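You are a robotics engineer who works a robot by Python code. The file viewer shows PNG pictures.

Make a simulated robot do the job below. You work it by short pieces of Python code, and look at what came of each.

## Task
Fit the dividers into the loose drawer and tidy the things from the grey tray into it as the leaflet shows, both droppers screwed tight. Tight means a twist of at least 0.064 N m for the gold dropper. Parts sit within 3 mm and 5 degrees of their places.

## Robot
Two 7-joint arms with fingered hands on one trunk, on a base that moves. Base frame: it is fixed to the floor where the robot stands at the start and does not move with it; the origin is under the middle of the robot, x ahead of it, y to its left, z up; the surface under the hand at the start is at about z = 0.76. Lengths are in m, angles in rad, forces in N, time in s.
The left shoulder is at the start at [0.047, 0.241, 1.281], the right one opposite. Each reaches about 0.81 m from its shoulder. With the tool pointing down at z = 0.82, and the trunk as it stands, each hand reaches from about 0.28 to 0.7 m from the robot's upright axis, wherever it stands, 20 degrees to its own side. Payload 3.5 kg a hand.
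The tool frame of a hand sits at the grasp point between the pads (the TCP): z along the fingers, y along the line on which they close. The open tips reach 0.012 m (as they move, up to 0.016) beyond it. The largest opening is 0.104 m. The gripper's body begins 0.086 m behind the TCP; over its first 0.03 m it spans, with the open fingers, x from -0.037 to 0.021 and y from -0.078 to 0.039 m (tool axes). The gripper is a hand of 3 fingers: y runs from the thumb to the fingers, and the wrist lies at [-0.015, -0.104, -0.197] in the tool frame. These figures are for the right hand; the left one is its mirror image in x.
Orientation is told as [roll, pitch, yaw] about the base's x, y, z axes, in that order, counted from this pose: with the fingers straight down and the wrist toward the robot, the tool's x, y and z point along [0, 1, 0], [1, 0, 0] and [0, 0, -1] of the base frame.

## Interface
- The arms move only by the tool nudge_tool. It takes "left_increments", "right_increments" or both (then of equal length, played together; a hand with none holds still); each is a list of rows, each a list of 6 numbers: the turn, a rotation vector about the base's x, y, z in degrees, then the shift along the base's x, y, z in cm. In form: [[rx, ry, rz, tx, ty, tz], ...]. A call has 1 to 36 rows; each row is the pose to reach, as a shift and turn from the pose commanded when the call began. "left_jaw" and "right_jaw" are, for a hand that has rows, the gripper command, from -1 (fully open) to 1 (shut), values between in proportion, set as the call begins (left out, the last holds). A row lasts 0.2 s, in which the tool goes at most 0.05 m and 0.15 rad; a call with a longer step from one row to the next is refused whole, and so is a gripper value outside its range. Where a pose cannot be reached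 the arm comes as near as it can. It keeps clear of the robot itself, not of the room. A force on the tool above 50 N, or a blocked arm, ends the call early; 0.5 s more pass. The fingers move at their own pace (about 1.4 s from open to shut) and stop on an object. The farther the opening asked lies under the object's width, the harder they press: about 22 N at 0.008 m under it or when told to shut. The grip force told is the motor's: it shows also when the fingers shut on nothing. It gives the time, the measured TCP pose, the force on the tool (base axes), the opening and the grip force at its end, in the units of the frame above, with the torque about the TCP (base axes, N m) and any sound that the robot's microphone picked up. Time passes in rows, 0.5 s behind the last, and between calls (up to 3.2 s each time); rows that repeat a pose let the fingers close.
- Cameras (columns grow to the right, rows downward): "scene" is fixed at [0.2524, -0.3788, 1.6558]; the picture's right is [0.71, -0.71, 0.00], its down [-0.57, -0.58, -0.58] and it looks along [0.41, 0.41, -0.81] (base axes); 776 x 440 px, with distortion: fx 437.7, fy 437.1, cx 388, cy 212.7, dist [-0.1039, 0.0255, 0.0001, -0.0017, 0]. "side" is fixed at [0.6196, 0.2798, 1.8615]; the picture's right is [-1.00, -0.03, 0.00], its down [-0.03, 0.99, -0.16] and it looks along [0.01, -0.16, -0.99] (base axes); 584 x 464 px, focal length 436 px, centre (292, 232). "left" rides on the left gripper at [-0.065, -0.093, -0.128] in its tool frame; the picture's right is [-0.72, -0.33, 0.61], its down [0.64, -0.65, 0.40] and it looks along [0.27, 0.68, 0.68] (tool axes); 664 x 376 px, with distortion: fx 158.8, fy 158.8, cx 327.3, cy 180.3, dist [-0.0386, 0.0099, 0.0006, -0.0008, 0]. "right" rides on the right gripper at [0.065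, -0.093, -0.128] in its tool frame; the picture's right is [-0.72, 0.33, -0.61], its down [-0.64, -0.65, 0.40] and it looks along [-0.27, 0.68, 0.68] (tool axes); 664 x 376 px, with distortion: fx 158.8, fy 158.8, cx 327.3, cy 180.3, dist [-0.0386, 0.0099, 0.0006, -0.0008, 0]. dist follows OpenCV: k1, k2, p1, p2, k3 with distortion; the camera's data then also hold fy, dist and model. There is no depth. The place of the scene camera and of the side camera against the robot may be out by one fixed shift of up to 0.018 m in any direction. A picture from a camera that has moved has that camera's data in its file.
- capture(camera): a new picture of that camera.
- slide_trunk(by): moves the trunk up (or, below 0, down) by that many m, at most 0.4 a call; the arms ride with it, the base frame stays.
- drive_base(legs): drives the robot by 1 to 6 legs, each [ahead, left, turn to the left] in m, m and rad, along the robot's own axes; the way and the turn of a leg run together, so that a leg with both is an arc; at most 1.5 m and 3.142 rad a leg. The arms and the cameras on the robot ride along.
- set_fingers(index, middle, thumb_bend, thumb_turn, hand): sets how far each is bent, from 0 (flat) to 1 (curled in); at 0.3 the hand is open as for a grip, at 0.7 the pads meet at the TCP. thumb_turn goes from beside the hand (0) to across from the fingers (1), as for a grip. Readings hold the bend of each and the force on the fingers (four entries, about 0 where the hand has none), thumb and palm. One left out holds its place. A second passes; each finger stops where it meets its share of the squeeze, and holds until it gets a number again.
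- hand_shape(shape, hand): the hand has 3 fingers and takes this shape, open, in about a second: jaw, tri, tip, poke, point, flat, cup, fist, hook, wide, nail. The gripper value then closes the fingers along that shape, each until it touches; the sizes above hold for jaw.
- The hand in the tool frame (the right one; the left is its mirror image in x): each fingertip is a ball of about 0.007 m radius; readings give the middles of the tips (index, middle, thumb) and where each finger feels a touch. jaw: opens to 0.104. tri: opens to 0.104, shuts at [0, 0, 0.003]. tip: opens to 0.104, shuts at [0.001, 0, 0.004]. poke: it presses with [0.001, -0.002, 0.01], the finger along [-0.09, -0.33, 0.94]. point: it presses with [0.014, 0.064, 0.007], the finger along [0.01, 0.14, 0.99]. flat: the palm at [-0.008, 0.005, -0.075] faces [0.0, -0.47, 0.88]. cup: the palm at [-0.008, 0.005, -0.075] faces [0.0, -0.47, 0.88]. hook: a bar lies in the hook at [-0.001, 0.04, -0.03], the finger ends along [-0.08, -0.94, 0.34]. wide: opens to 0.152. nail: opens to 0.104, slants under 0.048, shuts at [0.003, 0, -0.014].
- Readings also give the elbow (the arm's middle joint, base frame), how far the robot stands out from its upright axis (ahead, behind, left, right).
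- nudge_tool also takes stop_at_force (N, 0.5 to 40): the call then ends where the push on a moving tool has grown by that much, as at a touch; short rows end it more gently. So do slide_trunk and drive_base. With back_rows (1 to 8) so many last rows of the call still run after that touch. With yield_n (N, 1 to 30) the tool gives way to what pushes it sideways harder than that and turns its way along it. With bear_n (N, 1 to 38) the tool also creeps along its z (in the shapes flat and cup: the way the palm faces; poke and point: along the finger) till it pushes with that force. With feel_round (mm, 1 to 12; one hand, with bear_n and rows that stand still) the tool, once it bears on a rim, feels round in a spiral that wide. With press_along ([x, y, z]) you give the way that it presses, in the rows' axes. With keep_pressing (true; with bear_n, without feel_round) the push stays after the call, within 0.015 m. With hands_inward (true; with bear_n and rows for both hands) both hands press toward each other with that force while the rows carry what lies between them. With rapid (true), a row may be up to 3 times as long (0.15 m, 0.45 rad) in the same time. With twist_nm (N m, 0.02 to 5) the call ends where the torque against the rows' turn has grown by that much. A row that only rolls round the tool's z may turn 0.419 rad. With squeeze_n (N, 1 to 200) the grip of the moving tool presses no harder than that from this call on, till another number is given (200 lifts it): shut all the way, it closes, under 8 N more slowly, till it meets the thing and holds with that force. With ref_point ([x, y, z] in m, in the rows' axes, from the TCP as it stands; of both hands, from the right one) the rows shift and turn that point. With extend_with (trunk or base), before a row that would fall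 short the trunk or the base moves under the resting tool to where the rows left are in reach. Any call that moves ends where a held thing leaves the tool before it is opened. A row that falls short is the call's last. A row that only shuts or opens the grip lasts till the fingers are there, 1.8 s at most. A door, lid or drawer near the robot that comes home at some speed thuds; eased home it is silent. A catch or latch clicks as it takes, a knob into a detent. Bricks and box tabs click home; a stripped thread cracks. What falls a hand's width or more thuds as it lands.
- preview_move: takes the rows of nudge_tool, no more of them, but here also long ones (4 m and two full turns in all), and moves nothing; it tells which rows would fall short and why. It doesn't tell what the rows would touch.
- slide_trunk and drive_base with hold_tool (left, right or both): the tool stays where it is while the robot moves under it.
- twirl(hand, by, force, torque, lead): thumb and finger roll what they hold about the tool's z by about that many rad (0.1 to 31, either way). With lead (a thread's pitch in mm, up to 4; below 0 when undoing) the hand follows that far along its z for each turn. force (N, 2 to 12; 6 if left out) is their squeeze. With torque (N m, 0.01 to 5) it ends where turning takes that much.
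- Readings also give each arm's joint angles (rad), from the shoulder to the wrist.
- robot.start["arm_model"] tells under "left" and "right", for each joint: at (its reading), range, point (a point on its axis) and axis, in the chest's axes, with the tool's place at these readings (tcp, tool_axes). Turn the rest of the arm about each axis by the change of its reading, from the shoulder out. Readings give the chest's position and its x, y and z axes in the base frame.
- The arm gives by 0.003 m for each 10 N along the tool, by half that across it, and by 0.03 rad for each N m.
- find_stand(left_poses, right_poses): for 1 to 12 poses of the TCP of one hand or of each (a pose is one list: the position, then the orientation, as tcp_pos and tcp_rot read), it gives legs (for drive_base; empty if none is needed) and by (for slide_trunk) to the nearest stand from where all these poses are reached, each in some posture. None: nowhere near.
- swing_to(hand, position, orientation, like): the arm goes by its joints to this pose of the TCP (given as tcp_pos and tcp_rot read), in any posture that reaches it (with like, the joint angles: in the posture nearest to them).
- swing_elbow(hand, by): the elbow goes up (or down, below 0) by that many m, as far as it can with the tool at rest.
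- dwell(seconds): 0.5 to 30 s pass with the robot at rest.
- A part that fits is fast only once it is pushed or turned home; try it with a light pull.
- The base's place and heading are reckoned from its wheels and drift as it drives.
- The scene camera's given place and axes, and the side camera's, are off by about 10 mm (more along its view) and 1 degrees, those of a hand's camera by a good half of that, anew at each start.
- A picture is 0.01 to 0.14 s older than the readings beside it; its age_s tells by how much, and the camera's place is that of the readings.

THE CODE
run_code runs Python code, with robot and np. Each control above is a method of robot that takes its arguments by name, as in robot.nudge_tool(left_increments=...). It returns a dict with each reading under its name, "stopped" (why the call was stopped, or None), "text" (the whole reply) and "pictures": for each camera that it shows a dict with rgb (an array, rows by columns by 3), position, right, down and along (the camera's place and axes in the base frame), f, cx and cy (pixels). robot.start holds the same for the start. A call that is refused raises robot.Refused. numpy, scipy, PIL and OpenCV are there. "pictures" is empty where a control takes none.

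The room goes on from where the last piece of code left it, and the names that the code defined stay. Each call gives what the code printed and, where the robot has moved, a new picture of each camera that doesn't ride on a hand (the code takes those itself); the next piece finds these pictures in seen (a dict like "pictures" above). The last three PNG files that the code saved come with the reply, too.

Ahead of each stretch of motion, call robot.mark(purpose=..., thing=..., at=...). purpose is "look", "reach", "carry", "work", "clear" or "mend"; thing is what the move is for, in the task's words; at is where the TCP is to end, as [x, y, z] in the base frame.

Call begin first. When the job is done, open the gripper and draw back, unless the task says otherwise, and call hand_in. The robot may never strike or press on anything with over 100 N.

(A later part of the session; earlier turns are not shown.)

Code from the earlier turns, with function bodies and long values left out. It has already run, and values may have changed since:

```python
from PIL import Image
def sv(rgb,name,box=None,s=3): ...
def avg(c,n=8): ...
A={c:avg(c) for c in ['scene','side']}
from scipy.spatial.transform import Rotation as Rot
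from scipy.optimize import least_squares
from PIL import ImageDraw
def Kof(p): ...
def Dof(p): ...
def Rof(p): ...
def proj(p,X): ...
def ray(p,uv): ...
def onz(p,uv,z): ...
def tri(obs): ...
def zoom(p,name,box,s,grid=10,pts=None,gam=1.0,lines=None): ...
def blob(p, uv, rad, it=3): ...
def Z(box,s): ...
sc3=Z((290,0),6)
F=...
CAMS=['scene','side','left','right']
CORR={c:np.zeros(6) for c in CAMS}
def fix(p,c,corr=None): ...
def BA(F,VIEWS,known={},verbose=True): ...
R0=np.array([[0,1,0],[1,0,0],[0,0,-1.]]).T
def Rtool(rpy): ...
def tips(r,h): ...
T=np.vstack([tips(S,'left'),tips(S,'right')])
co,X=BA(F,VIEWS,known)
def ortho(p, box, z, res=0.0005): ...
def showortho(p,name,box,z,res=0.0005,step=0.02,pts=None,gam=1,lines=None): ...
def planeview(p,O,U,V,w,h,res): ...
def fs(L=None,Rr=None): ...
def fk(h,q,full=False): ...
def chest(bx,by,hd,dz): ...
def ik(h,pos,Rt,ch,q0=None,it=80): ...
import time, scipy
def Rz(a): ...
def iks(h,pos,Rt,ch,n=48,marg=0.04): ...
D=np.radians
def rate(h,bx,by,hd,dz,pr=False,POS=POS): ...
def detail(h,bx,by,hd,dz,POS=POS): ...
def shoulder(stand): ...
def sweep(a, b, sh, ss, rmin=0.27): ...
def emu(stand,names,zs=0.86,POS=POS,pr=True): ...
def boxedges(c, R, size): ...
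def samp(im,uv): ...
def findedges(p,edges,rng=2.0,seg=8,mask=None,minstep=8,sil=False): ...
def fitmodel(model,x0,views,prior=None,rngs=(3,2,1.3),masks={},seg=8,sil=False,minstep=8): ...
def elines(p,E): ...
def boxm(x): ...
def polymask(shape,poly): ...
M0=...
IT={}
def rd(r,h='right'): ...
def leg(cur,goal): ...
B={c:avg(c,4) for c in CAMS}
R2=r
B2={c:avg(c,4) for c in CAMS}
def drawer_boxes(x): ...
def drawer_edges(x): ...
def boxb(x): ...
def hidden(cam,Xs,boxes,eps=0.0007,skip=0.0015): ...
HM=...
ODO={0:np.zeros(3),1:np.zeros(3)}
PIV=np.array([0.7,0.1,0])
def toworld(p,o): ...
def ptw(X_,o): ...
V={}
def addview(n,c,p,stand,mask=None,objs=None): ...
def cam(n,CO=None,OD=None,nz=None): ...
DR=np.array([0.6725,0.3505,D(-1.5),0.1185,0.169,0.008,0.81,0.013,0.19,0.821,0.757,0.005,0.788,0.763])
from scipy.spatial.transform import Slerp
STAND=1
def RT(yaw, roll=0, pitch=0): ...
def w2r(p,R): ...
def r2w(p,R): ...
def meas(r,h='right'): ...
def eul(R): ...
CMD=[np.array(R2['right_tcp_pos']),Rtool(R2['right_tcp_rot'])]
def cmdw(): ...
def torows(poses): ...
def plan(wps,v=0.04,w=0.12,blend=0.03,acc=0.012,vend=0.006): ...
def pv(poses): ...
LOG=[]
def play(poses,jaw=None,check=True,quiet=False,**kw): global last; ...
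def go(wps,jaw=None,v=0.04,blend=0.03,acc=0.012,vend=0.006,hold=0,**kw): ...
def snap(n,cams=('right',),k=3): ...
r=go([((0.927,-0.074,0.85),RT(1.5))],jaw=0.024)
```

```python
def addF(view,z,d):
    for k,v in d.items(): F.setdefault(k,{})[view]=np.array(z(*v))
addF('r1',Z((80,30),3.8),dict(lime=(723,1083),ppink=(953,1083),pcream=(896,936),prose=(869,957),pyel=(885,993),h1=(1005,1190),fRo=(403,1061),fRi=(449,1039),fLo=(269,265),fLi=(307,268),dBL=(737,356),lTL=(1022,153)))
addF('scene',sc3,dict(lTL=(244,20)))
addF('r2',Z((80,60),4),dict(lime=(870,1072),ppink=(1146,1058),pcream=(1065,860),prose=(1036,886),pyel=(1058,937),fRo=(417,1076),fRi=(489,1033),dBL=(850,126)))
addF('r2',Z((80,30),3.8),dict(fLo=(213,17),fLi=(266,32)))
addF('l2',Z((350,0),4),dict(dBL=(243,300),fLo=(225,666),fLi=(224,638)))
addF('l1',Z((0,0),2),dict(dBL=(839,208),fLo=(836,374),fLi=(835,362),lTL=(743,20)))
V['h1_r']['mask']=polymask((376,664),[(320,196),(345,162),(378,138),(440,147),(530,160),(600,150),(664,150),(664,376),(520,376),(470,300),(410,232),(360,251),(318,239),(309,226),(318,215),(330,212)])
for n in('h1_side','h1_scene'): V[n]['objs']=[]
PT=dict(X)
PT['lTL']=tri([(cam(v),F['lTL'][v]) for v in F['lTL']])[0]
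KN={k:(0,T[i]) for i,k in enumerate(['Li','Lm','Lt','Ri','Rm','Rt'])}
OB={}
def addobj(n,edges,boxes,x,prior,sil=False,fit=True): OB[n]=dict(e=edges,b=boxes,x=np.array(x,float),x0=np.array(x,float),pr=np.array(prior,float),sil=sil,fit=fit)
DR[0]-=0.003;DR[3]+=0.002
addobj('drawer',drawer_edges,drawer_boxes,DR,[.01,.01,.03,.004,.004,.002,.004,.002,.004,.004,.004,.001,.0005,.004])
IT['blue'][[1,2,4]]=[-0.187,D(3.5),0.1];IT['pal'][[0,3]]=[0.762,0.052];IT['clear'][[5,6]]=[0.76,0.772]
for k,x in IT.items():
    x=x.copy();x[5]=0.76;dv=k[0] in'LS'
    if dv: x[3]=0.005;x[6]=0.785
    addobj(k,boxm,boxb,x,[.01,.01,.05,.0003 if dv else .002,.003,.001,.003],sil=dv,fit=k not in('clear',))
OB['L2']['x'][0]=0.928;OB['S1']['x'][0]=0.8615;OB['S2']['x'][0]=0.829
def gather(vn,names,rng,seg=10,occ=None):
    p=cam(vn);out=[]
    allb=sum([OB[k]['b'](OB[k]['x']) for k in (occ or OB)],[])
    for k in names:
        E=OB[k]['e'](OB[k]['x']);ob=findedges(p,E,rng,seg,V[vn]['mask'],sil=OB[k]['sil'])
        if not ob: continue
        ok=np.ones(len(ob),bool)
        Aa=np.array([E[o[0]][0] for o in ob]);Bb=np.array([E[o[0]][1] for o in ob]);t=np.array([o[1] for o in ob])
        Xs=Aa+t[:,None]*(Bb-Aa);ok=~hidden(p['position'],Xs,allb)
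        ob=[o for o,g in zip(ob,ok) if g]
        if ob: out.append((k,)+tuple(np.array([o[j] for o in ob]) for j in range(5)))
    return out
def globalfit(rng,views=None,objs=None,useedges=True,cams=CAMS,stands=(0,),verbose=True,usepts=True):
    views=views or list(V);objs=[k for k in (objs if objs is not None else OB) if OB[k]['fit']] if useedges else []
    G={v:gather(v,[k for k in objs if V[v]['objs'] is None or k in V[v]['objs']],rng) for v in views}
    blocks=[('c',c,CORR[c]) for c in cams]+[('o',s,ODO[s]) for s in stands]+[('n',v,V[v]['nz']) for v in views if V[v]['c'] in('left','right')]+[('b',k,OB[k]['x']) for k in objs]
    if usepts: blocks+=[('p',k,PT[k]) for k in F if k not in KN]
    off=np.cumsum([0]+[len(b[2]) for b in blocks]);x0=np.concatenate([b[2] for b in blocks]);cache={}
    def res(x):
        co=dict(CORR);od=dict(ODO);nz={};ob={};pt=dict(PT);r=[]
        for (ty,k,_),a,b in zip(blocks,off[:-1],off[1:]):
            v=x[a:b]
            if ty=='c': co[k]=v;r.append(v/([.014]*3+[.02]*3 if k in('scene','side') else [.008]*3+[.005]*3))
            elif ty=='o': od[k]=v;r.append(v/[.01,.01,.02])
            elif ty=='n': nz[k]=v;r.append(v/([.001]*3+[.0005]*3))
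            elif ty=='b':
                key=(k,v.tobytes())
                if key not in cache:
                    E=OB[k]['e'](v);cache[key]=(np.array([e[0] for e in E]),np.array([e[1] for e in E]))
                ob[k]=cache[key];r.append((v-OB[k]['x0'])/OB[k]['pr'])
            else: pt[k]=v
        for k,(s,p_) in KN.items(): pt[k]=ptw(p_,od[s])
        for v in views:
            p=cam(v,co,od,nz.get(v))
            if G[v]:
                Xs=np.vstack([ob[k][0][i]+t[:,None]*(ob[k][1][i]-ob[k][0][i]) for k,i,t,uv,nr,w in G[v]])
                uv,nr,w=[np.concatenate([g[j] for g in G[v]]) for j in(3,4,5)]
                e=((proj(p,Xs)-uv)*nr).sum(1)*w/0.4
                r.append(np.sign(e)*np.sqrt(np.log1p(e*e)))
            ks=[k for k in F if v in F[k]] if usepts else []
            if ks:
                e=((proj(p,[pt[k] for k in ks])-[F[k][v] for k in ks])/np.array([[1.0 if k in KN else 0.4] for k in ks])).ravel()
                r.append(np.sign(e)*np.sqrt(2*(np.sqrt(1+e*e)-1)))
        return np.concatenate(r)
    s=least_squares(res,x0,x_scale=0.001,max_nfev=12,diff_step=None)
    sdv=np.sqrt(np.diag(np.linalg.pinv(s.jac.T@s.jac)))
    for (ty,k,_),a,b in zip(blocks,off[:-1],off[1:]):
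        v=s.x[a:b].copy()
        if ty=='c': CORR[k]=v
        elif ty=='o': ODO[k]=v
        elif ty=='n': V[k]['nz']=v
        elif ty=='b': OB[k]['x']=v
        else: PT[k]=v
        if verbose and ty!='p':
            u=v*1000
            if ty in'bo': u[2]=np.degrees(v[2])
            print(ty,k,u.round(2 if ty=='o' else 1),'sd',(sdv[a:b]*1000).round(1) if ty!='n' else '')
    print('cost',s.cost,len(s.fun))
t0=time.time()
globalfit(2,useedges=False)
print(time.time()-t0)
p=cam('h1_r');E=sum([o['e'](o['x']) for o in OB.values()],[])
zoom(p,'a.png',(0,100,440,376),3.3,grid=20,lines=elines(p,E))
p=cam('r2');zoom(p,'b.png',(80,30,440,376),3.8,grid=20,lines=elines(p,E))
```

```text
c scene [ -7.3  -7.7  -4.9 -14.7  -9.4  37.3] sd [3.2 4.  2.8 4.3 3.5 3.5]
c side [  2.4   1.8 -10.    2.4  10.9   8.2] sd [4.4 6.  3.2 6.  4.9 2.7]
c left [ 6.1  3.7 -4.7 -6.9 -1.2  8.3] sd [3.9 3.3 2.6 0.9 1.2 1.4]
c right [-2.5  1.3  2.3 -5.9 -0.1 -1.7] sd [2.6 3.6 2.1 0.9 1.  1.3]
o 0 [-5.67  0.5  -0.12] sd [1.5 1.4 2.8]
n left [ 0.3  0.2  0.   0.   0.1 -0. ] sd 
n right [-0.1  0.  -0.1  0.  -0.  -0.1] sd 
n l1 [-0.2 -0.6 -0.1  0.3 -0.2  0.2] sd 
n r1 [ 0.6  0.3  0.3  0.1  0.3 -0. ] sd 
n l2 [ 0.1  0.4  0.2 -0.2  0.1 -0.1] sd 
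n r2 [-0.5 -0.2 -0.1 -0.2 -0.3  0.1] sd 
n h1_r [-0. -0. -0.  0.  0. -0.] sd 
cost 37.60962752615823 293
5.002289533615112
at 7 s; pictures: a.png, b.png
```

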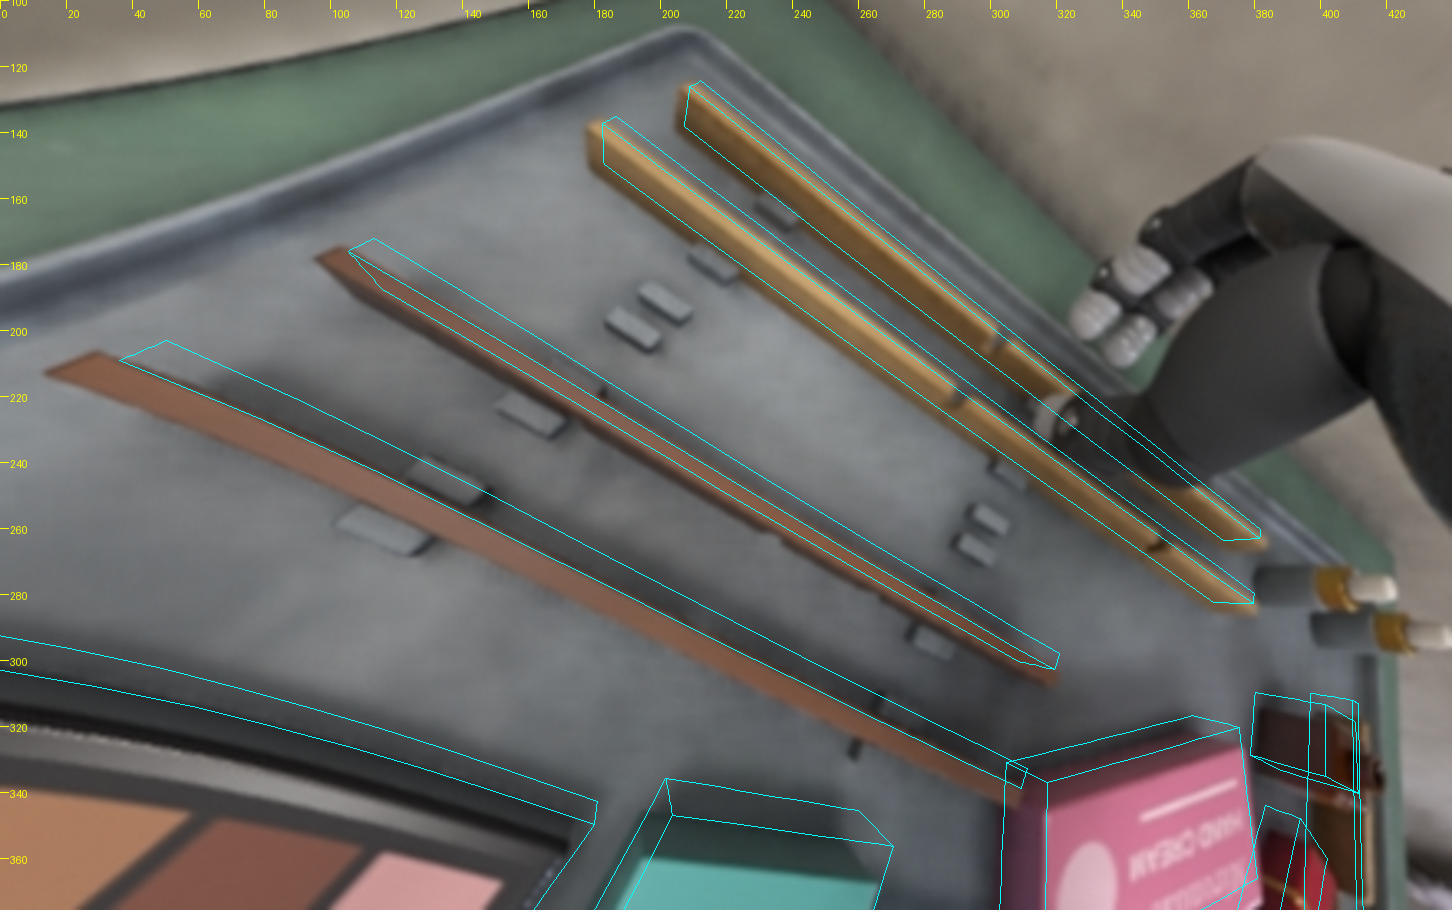

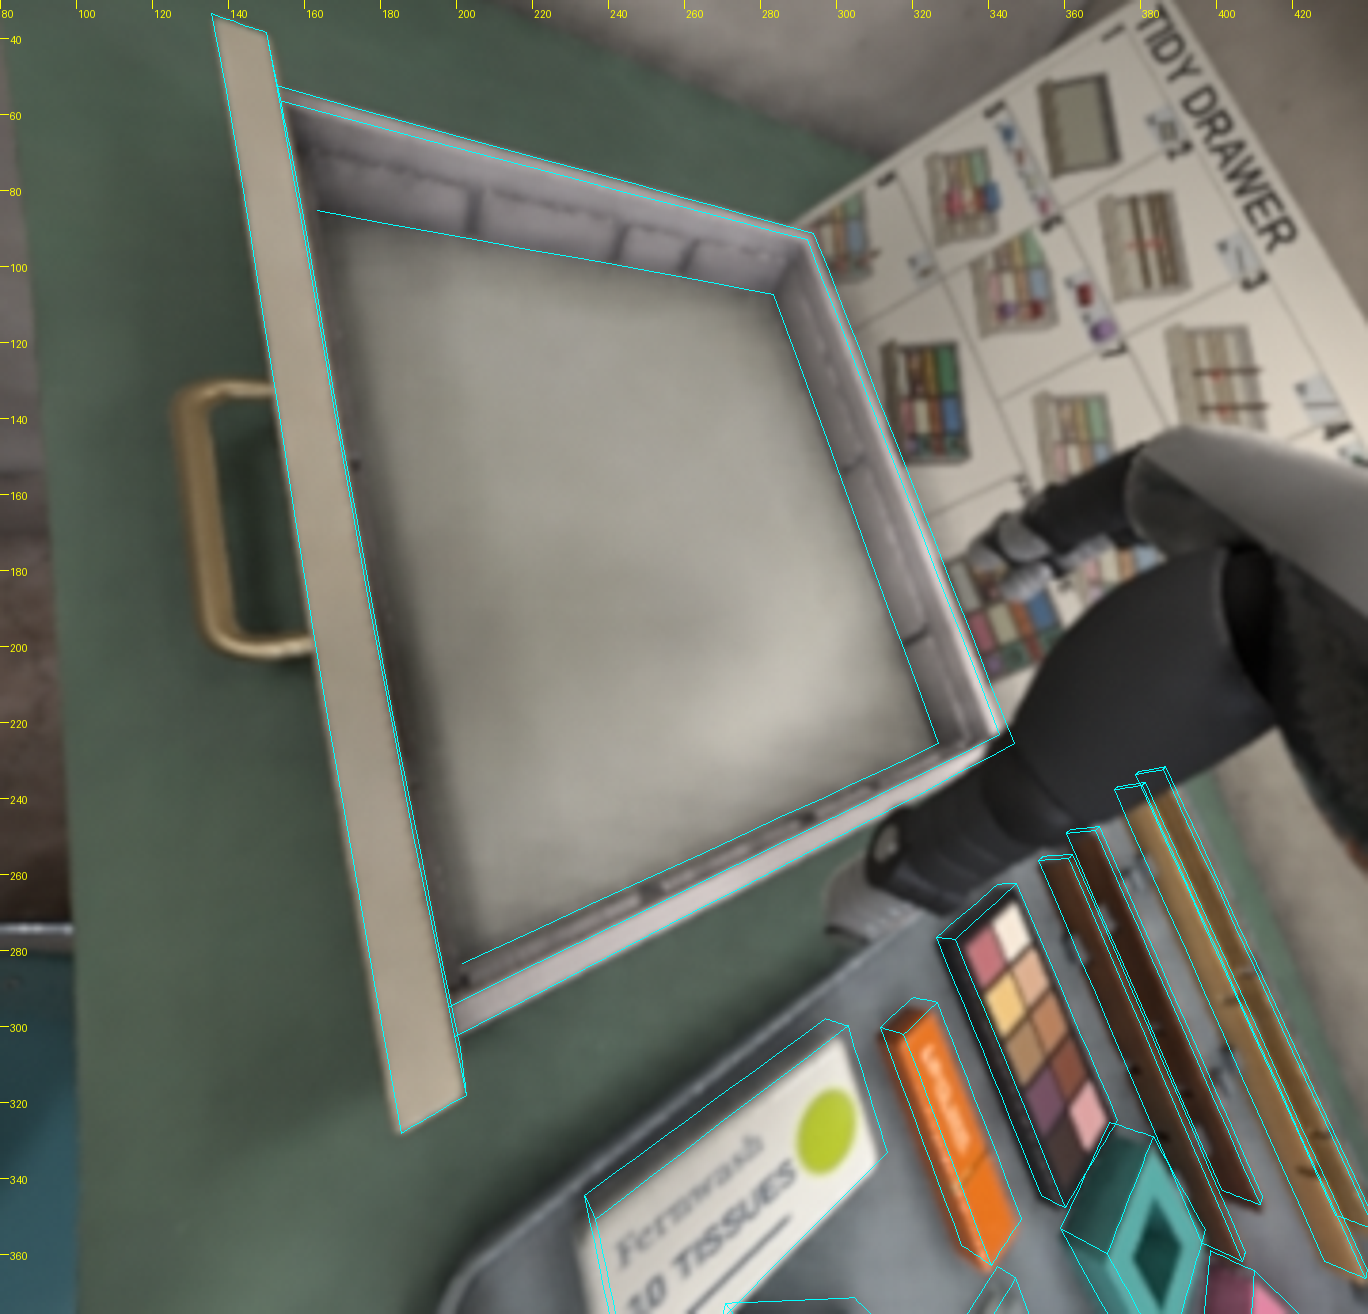

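```python
ks=[k for k in X if k not in KN]
Xa=np.array([X[k] for k in ks]);Xb=np.array([PT[k] for k in ks])
ma,mb=Xa.mean(0),Xb.mean(0);Rr_=Rot.align_vectors(Xb-mb,Xa-ma)[0];sc_=np.linalg.norm(Xb-mb)/np.linalg.norm(Xa-ma)
print(mb-ma,np.degrees(Rr_.as_rotvec()),sc_)
for k,o in OB.items():
    x=o['x'];c=sc_*Rr_.apply(np.array([x[0],x[1],0.78])-ma)+mb
    x[0],x[1]=c[:2];x[2]+=Rr_.as_rotvec()[2]
    if k=='drawer': x[0]+=0.001;x[3]-=0.001
    o['x0']=x.copy()
t0=time.time()
for k,o in OB.items():
    if not o['fit']: continue
    for rng in(3,2): 
        G={v:gather(v,[k],rng) for v in V if V[v]['objs'] is None}
        cs={v:cam(v) for v in G}
        def res(x):
            E=o['e'](x);Aa=np.array([e[0] for e in E]);Bb=np.array([e[1] for e in E]);r=[(x-o['x0'])/o['pr']]
            for v,g in G.items():
                for _,i,t,uv,nr,w in g: r.append(((proj(cs[v],Aa[i]+t[:,None]*(Bb[i]-Aa[i]))-uv)*nr).sum(1)*w/0.6)
            return np.concatenate(r)
        o['x']=least_squares(res,o['x'],loss='cauchy',x_scale=0.001).x
globalfit(2,verbose=False);globalfit(1.4)
print(time.time()-t0)
p=cam('h1_r');E=sum([o['e'](o['x']) for o in OB.values()],[])
zoom(p,'a.png',(0,100,440,376),3.3,grid=20,lines=elines(p,E))
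p=cam('r2');zoom(p,'b.png',(80,30,440,376),3.8,grid=20,lines=elines(p,E))
p=cam('side');zoom(p,'c.png',(140,30,345,425),3.6,grid=20,lines=elines(p,E))
```

```text
[-0.0055 -0.0004  0.0017] [-0.1578 -0.2717 -0.1735] 0.9985682471326691
cost 553.9494221572229 3417
c scene [ -8.4  -5.5  -2.5 -12.2  -8.3  41.8] sd [1.6 1.6 1.2 1.8 1.8 1.2]
c side [ 1.3 -1.8 -7.  -2.3 12.2 10.1] sd [1.7 2.6 1.4 2.8 2.  1.2]
c left [ 8.4  2.5 -7.6 -7.3 -1.8  8.2] sd [1.6 1.3 1.2 0.7 0.7 0.9]
c right [-2.8  2.5  3.5 -6.6  0.4  0.1] sd [1.1 1.3 1.1 0.6 0.6 0.5]
o 0 [-4.86  0.94  0.1 ] sd [0.6 0.7 1.1]
n left [-0.4  0.4  0.4 -0.   0.1  0. ] sd 
n right [-0.1  0.5 -0.3  0.  -0.2  0.1] sd 
n l1 [ 0.4 -0.4 -0.7  0.4 -0.1  0.2] sd 
n r1 [ 0.4  0.4 -0.2 -0.   0.4 -0.1] sd 
n l2 [ 0.2  0.5  0.2 -0.3  0.1 -0.2] sd 
n r2 [-0.7 -0.6  0.1 -0.5 -0.2  0.5] sd 
n h1_r [ 0.5 -0.5  0.5  0.3 -0.2 -0.6] sd 
b drawer [666.8 349.4  -1.6 117.8 167.5   9.6 808.4  13.5 189.6 819.  757.    4.2 788.  761.5] sd [0.7 0.6 1.3 0.2 0.3 0.1 0.5 0.1 0.3 0.5 0.6 0.2 0.5 0.6]
b green [ 581.3 -138.3    2.8   53.5  134.3  760.1  793.6] sd [0.8 0.7 4.3 0.4 0.6 0.7 0.6]
b masc [ 653.8 -283.7   89.2   22.8  134.1  760.1  780.7] sd [0.9 0.8 4.5 0.3 0.8 0.6 0.4]
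b pal [757.5  27.4   1.5  51.9 135.8 762.3 770.7] sd [0.7 0.7 1.9 0.3 0.7 0.4 0.4]
b blue [ 747.1 -186.8    4.9   53.7  100.   759.7  792.1] sd [0.9 0.8 8.8 0.5 0.6 0.7 0.6]
b orange [694.9  27.8   1.4  22.1  99.1 760.7 780.5] sd [0.7 0.7 5.1 0.3 0.5 0.6 0.6]
b tis [609.6  72.9  87.9  51.3  98.7 760.8 780.5] sd [0.6 0.6 4.2 0.2 0.4 0.8 0.5]
b pink [ 830.8 -205.7   27.    45.8  100.6  759.8  788.6] sd [0.8 0.8 4.7 0.4 0.5 0.6 0.4]
b lips [ 829.6 -300.    70.2   22.1   52.6  760.3  781.6] sd [ 1.   0.9 21.4  0.5  0.7  0.7  0.6]
b h1 [769.7 -82.7   9.8  56.5  56.6 760.3 790.9] sd [0.7 0.7 4.4 0.4 0.4 0.6 0.4]
b h2 [594.9  -1.1  49.1  56.2  56.1 759.9 790.6] sd [0.7 0.7 9.7 0.4 0.5 0.8 0.6]
b L1 [954.8 -74.8   1.7   4.9 333.5 760.8 780.7] sd [0.9 1.  2.1 0.3 1.4 0.7 0.6]
b L2 [922.9 -73.1   1.6   4.6 335.6 758.4 788. ] sd [0.8 0.9 1.7 0.2 1.1 0.5 0.5]
b L3 [ 746.3 -338.6   91.6    5.   336.7  758.8  781.5] sd [1.8 0.9 2.4 0.3 3.  0.5 0.5]
b S1 [857.6 -24.7   1.6   5.5 233.9 759.9 782. ] sd [0.7 0.9 1.8 0.1 1.  0.5 0.5]
b S2 [824.5 -25.6   1.6   4.8 233.4 760.2 780.1] sd [0.7 1.1 1.8 0.3 1.5 0.4 0.5]
b b1 [ 886.5 -295.3    2.6   25.4   24.8  760.5  801.4] sd [ 0.9  1.  19.1  0.5  0.7  0.6  0.8]
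b b2 [ 575.2 -371.5    7.2   24.7   27.3  759.9  798.8] sd [ 1.   0.9 29.2  0.9  0.7  0.9  1.4]
cost 441.44672766947264 3325
75.18807697296143
at 7 s; pictures: a.png, b.png, c.png
```

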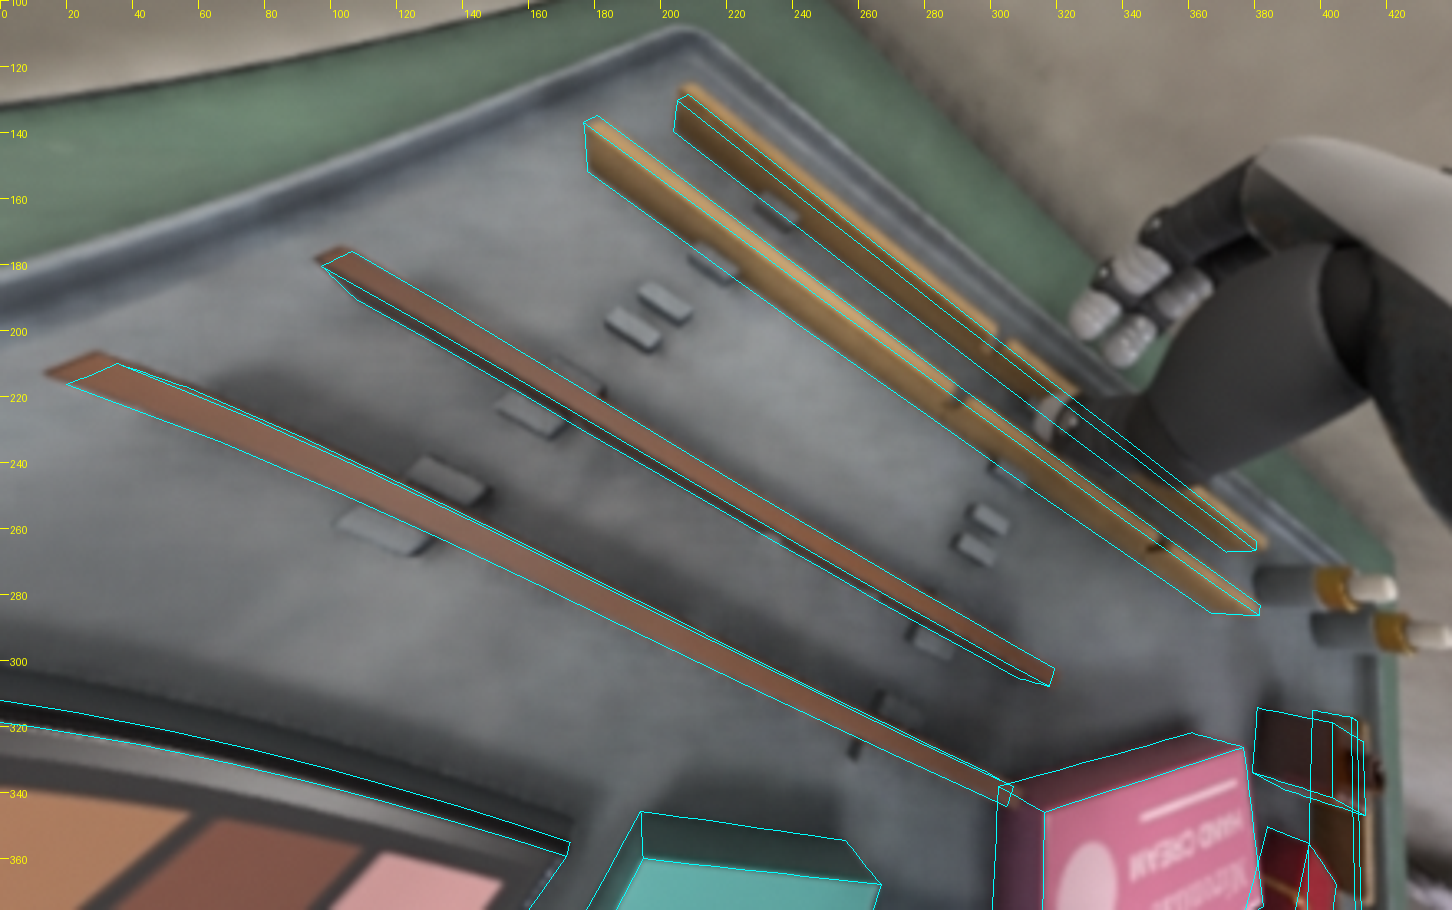

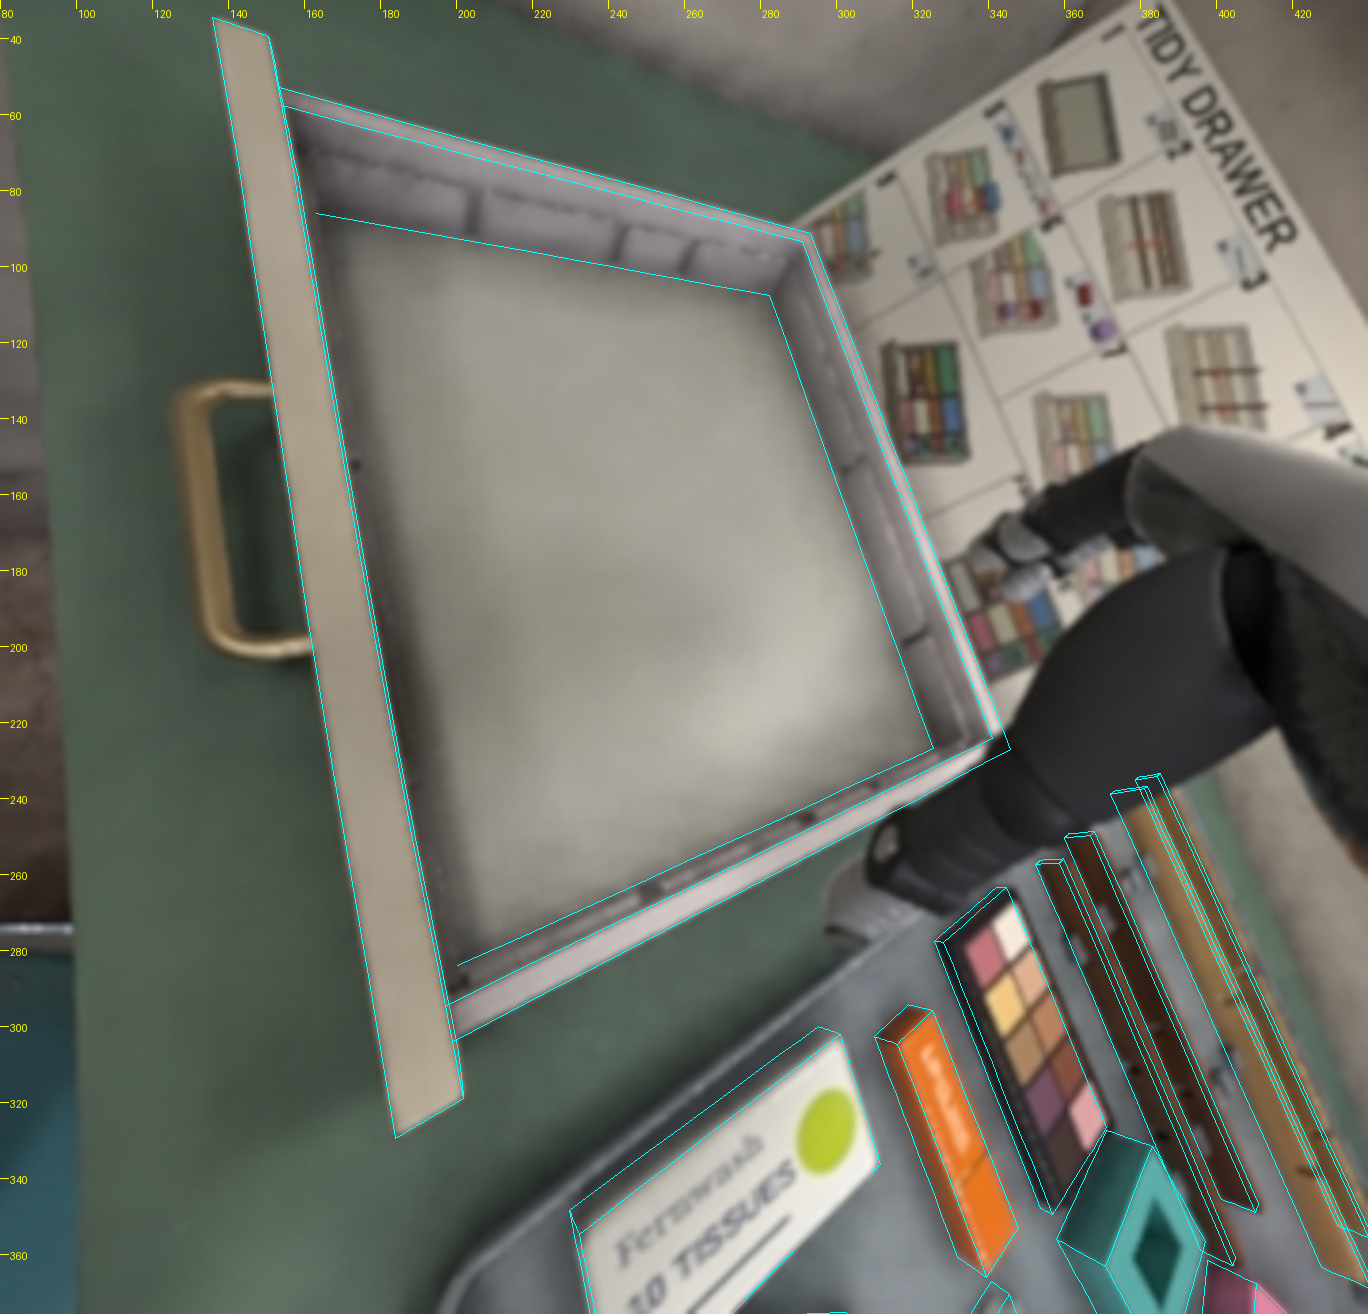

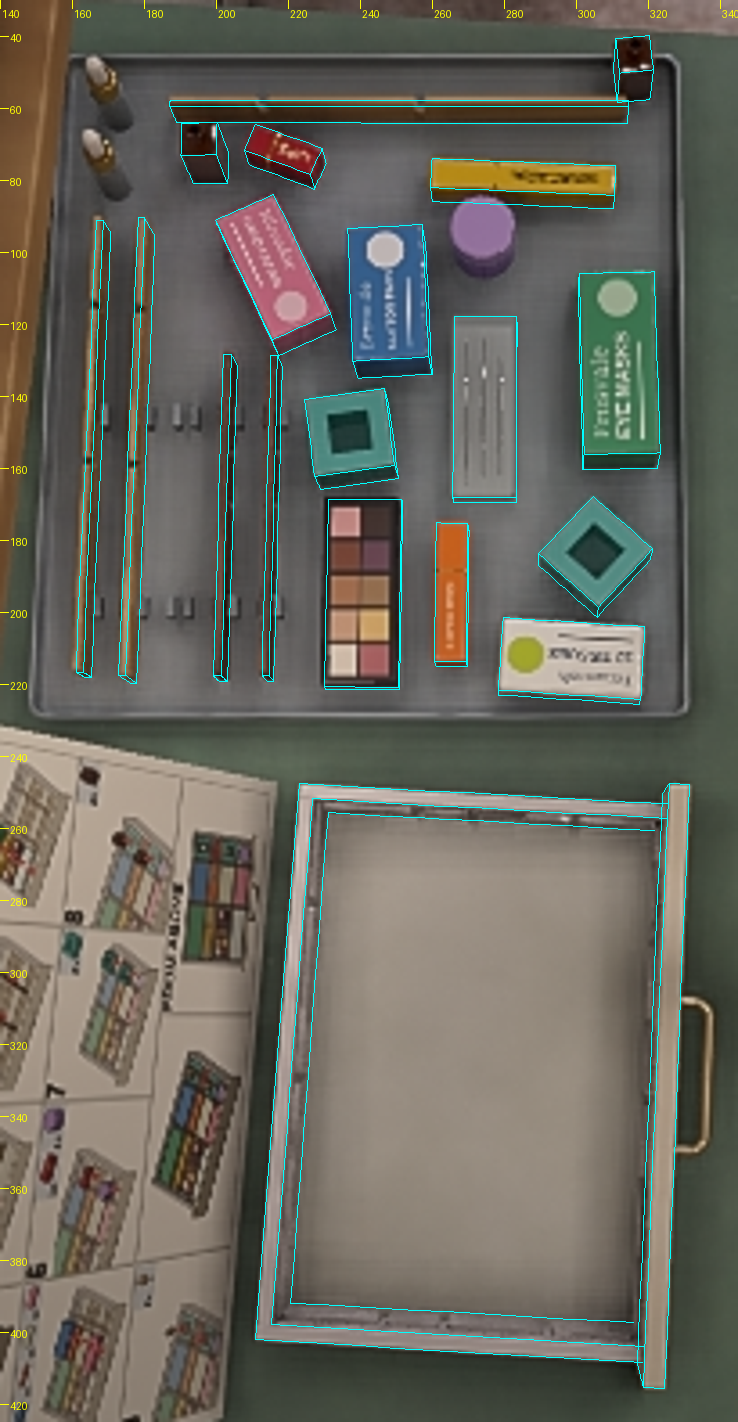

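```python
def D2W(p,x=None):
    x=OB['drawer']['x'] if x is None else x
    return np.array(p,float)@Rz(x[2]).T+[x[0],x[1],0]
def W2D(p,x=None):
    x=OB['drawer']['x'] if x is None else x
    return (np.array(p,float)-[x[0],x[1],0])@Rz(x[2])
def strip(p,O,U,Vv,w,h,res=0.0002,u0=0,v0=0,vs=-1,gain=None,lab=''):
    a=planeview(p,O,U,Vv,w,h,res)
    lo,hi=np.percentile(a,1),np.percentile(a,99.5)
    a=np.clip((a-lo)/(hi-lo)*255,0,255)
    im=Image.fromarray(a.astype(np.uint8));d=ImageDraw.Draw(im)
    for u in np.arange(np.ceil(u0*100)/100,u0+w,0.01):
        d.line([((u-u0)/res,0),((u-u0)/res,6)],fill='yellow');d.text(((u-u0)/res-8,6),'%d'%round(u*1000),fill='yellow')
    for k in np.arange(0,h,0.01):
        d.line([(0,k/res),(6,k/res)],fill='yellow');d.text((8,k/res-4),'%d'%round((v0+vs*k)*1000),fill='yellow')
    d.text((40,20),lab,fill='cyan')
    return im
def stack(ims,name,horiz=False):
    if horiz:
        o=Image.new('RGB',(sum(i.width for i in ims),max(i.height for i in ims)));x=0
        for i in ims: o.paste(i,(x,0));x+=i.width
    else:
        o=Image.new('RGB',(max(i.width for i in ims),sum(i.height for i in ims)));y=0
        for i in ims: o.paste(i,(0,y));y+=i.height
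    o.save(name)
dx=OB['drawer']['x'];Rd=Rz(dx[2]);ez=np.array([0,0,1.])
stack([strip(cam(v),D2W([-0.125,0.163,0.81]),Rd[:,0],-ez,0.25,0.06,0.0002,-0.125,0.81,lab=v) for v in('r2','r1','scene')]+[strip(cam('r2'),D2W([-0.125,-0.15,0.786]),Rd[:,0],-Rd[:,1],0.25,0.035,0.0002,-0.125,-0.15,lab='r2 right top')]+[strip(cam('side'),D2W([-0.125,-0.15,0.786]),Rd[:,0],-Rd[:,1],0.25,0.035,0.0002,-0.125,-0.15,lab='side right top')],'a.png')
stack([strip(cam(v),D2W([0.1135,-0.175,0.81]),Rd[:,1],-ez,0.35,0.06,0.00025,-0.175,0.81,lab=v) for v in('r2','l1','l2','scene','right')],'b.png')
ims=[]
for k,vs_ in(('L2',('h1_r','scene','r2')),('S2',('scene','r2','right'))):
    x=OB[k]['x'];Rk=Rz(x[2])
    for v in vs_: ims.append(strip(cam(v),np.array([x[0],x[1],0.8])+Rk@[-0.0025,-0.175,0],Rk[:,1],-ez,0.35,0.05,0.00025,-0.175,0.8,lab=k+v))
stack(ims,'c.png')
```

```text
at 7 s; pictures: a.png, b.png, c.png
```

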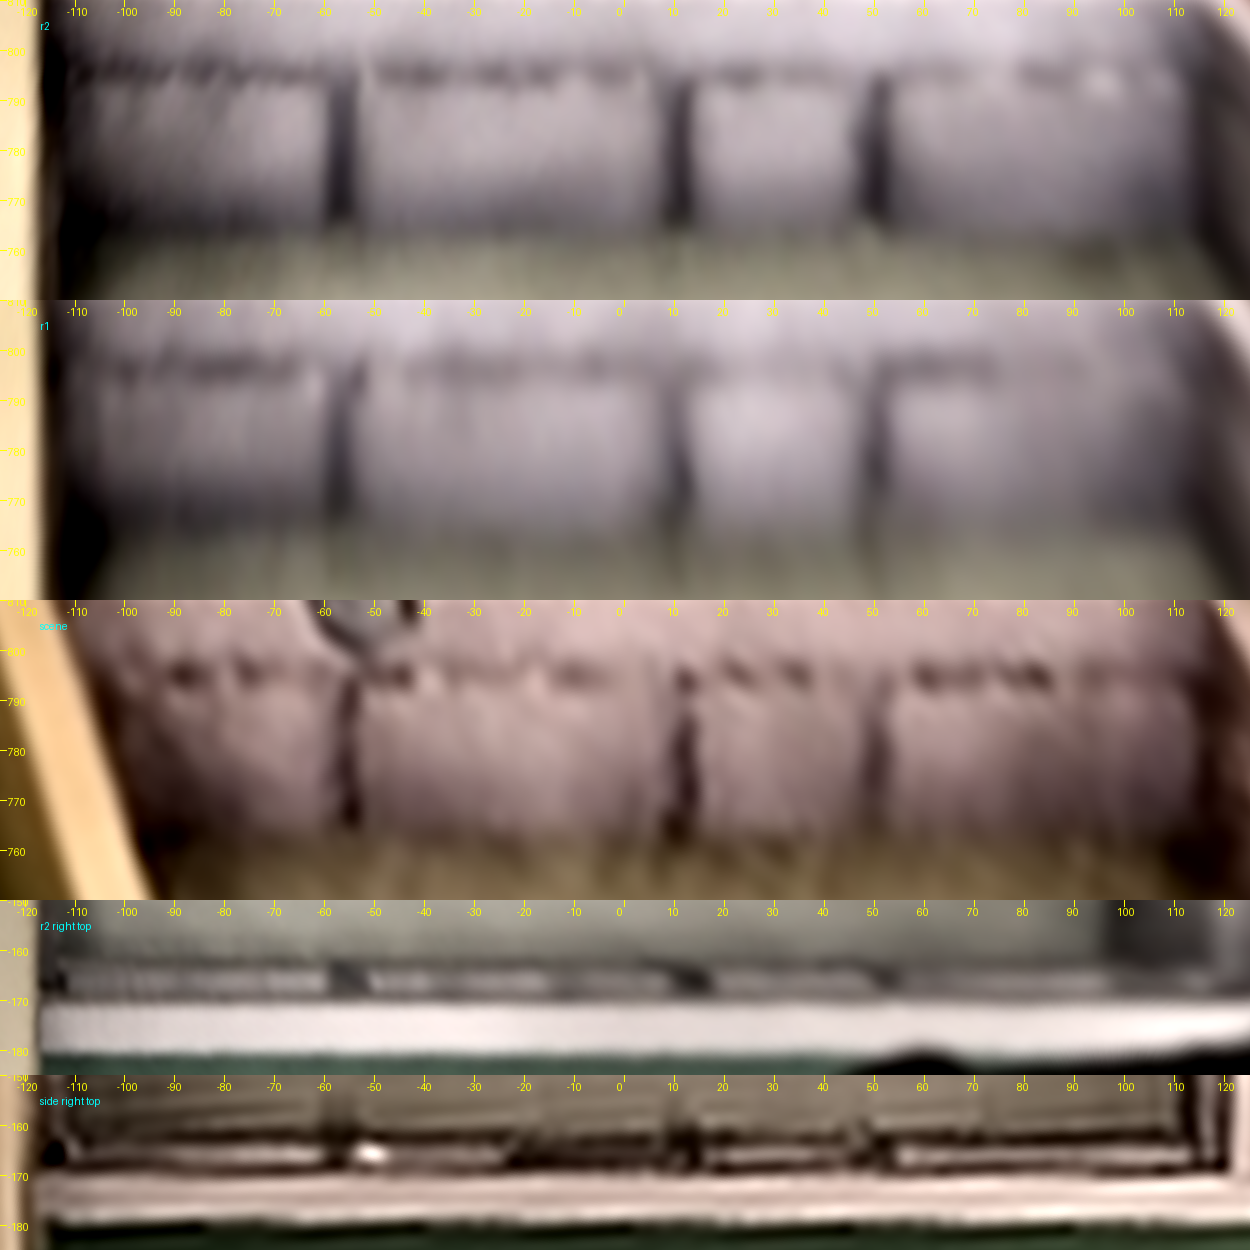

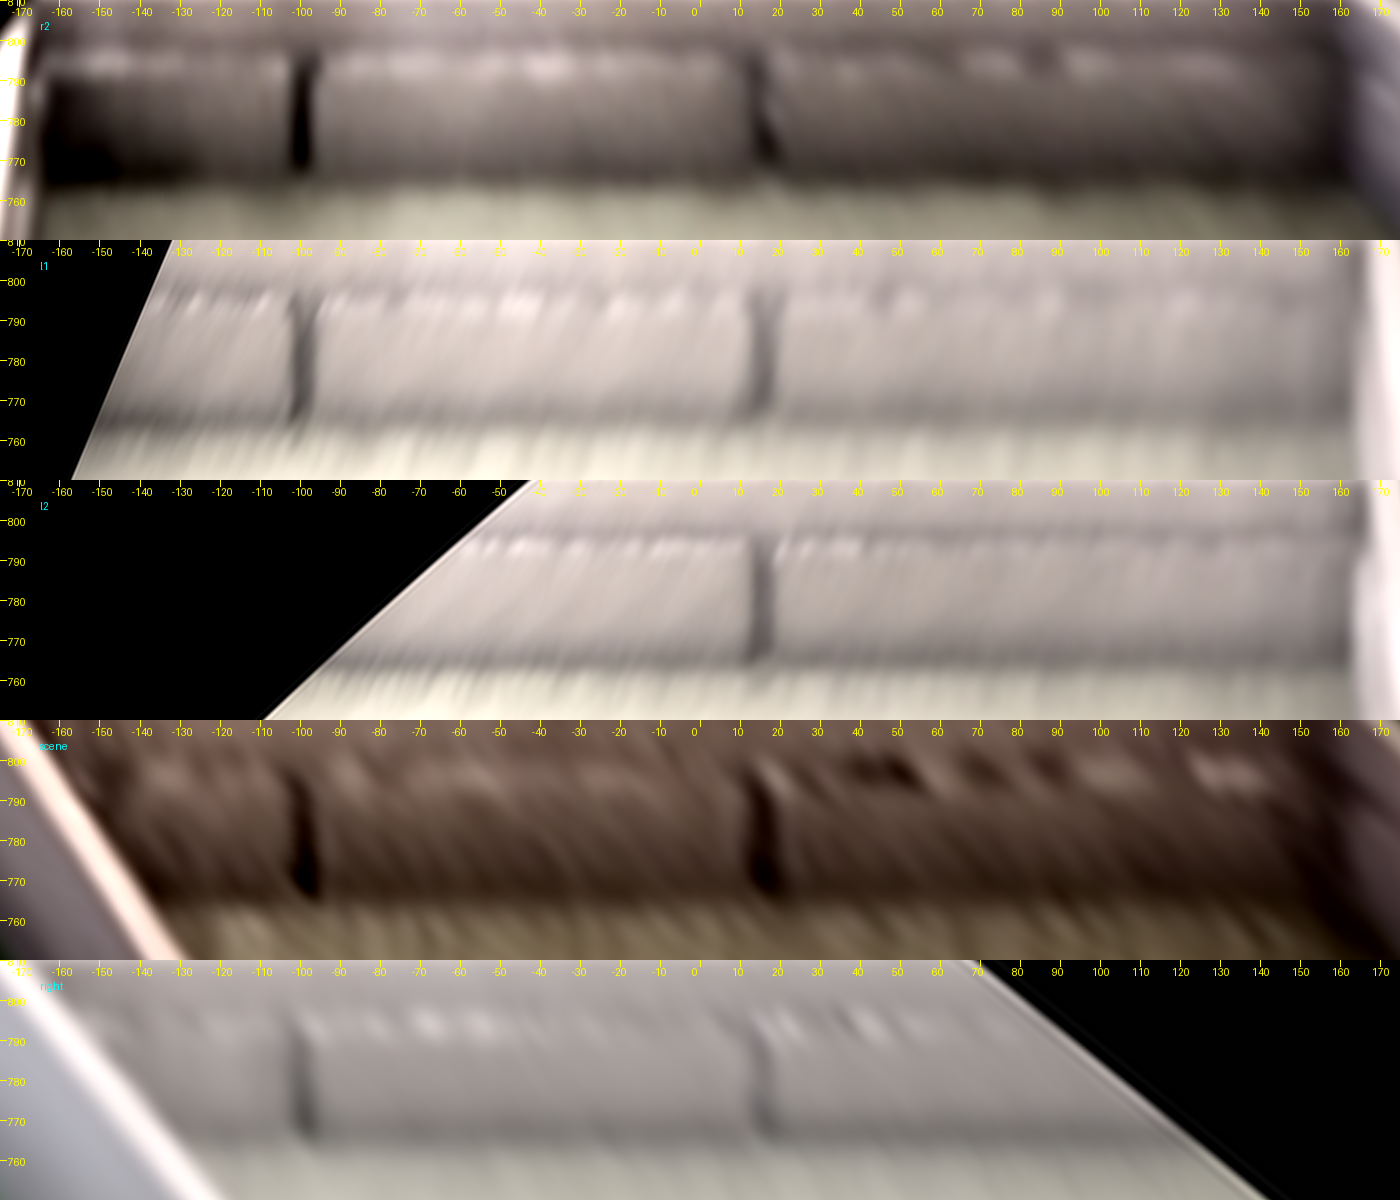

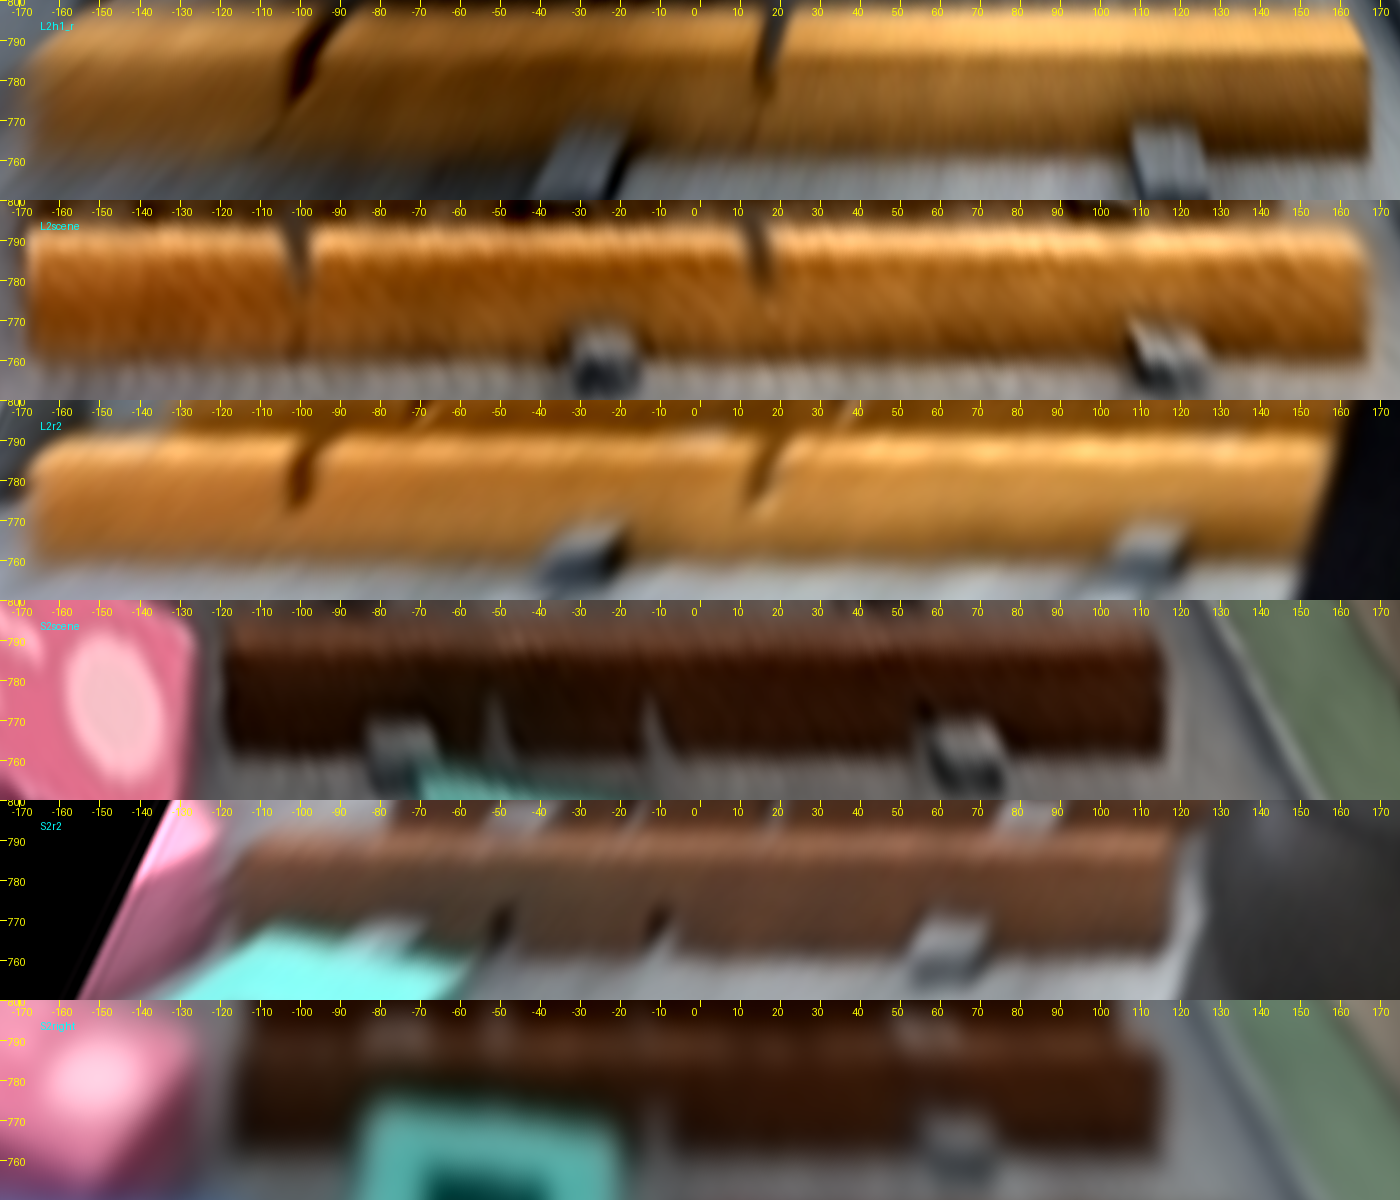

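```python
SX=[-0.056,0.011,0.0507];SY=[0.0157,-0.0995]
OB['drawer']['x'][12]=0.790;OB['drawer']['x0'][12]=0.790
r=go([((0.9231,-0.0745,0.783),RT(1.6))],v=0.025)
snap('g1a_',('right',))
r=play([cmdw()],jaw=0.0,check=False)
snap('g1b_',('right',))
stack([Image.fromarray(V[n]['p']['rgb'].astype(np.uint8)).crop((130,80,460,330)).resize((825,625),Image.BICUBIC) for n in('g1a_r','g1b_r')],'a.png',True)
```

```text
t 8.6 stop None | pos [0.925, -0.073, 0.7933] rot [-0.23 -1.38  1.26] F [-6.6, 0.2, 18.1] M [-0.14, -0.51, -0.02] w 0.0231 g 0.1
   tips [[0.0062, 0.0176, 0.0035], [-0.0108, 0.0132, 0.0013], [0.0001, -0.0198, 0.0036]] ff [1.9, 17.3, 0.0, 0.0, 0.1, 0.0] elbow [0.5487, -0.1183, 0.9272] q [0.361, 0.442, 0.478, 1.504, 0.216, -1.234, 0.113]
   >> right joints allow a turn about the tool's z of: [1.745, -1.396]
   rows 5 err mm [ 1.9  1.5 10.3] deg [-0.19 -1.38 -0.34]
t 10.1 stop None | pos [0.9243, -0.072, 0.7887] rot [ 0.11 -0.57  1.32] F [-2.6, 0.1, 12.1] M [0.01, 0.02, 0.01] w 0.0037 g 21.6
   tips [[0.0061, 0.0051, 0.0033], [-0.0111, 0.004, 0.0028], [-0.0003, -0.0085, 0.0026]] ff [12.2, 9.1, 0.0, 0.1, 21.8, 0.0] elbow [0.5501, -0.1194, 0.9229] q [0.365, 0.443, 0.476, 1.492, 0.222, -1.237, 0.112]
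   >> right joints allow a turn about the tool's z of: [1.745, -1.396]
   rows 1 err mm [-0.7  1.  -4.6] deg [0.33 0.81 0.06]
at 10 s; pictures: scene, side, a.png
```

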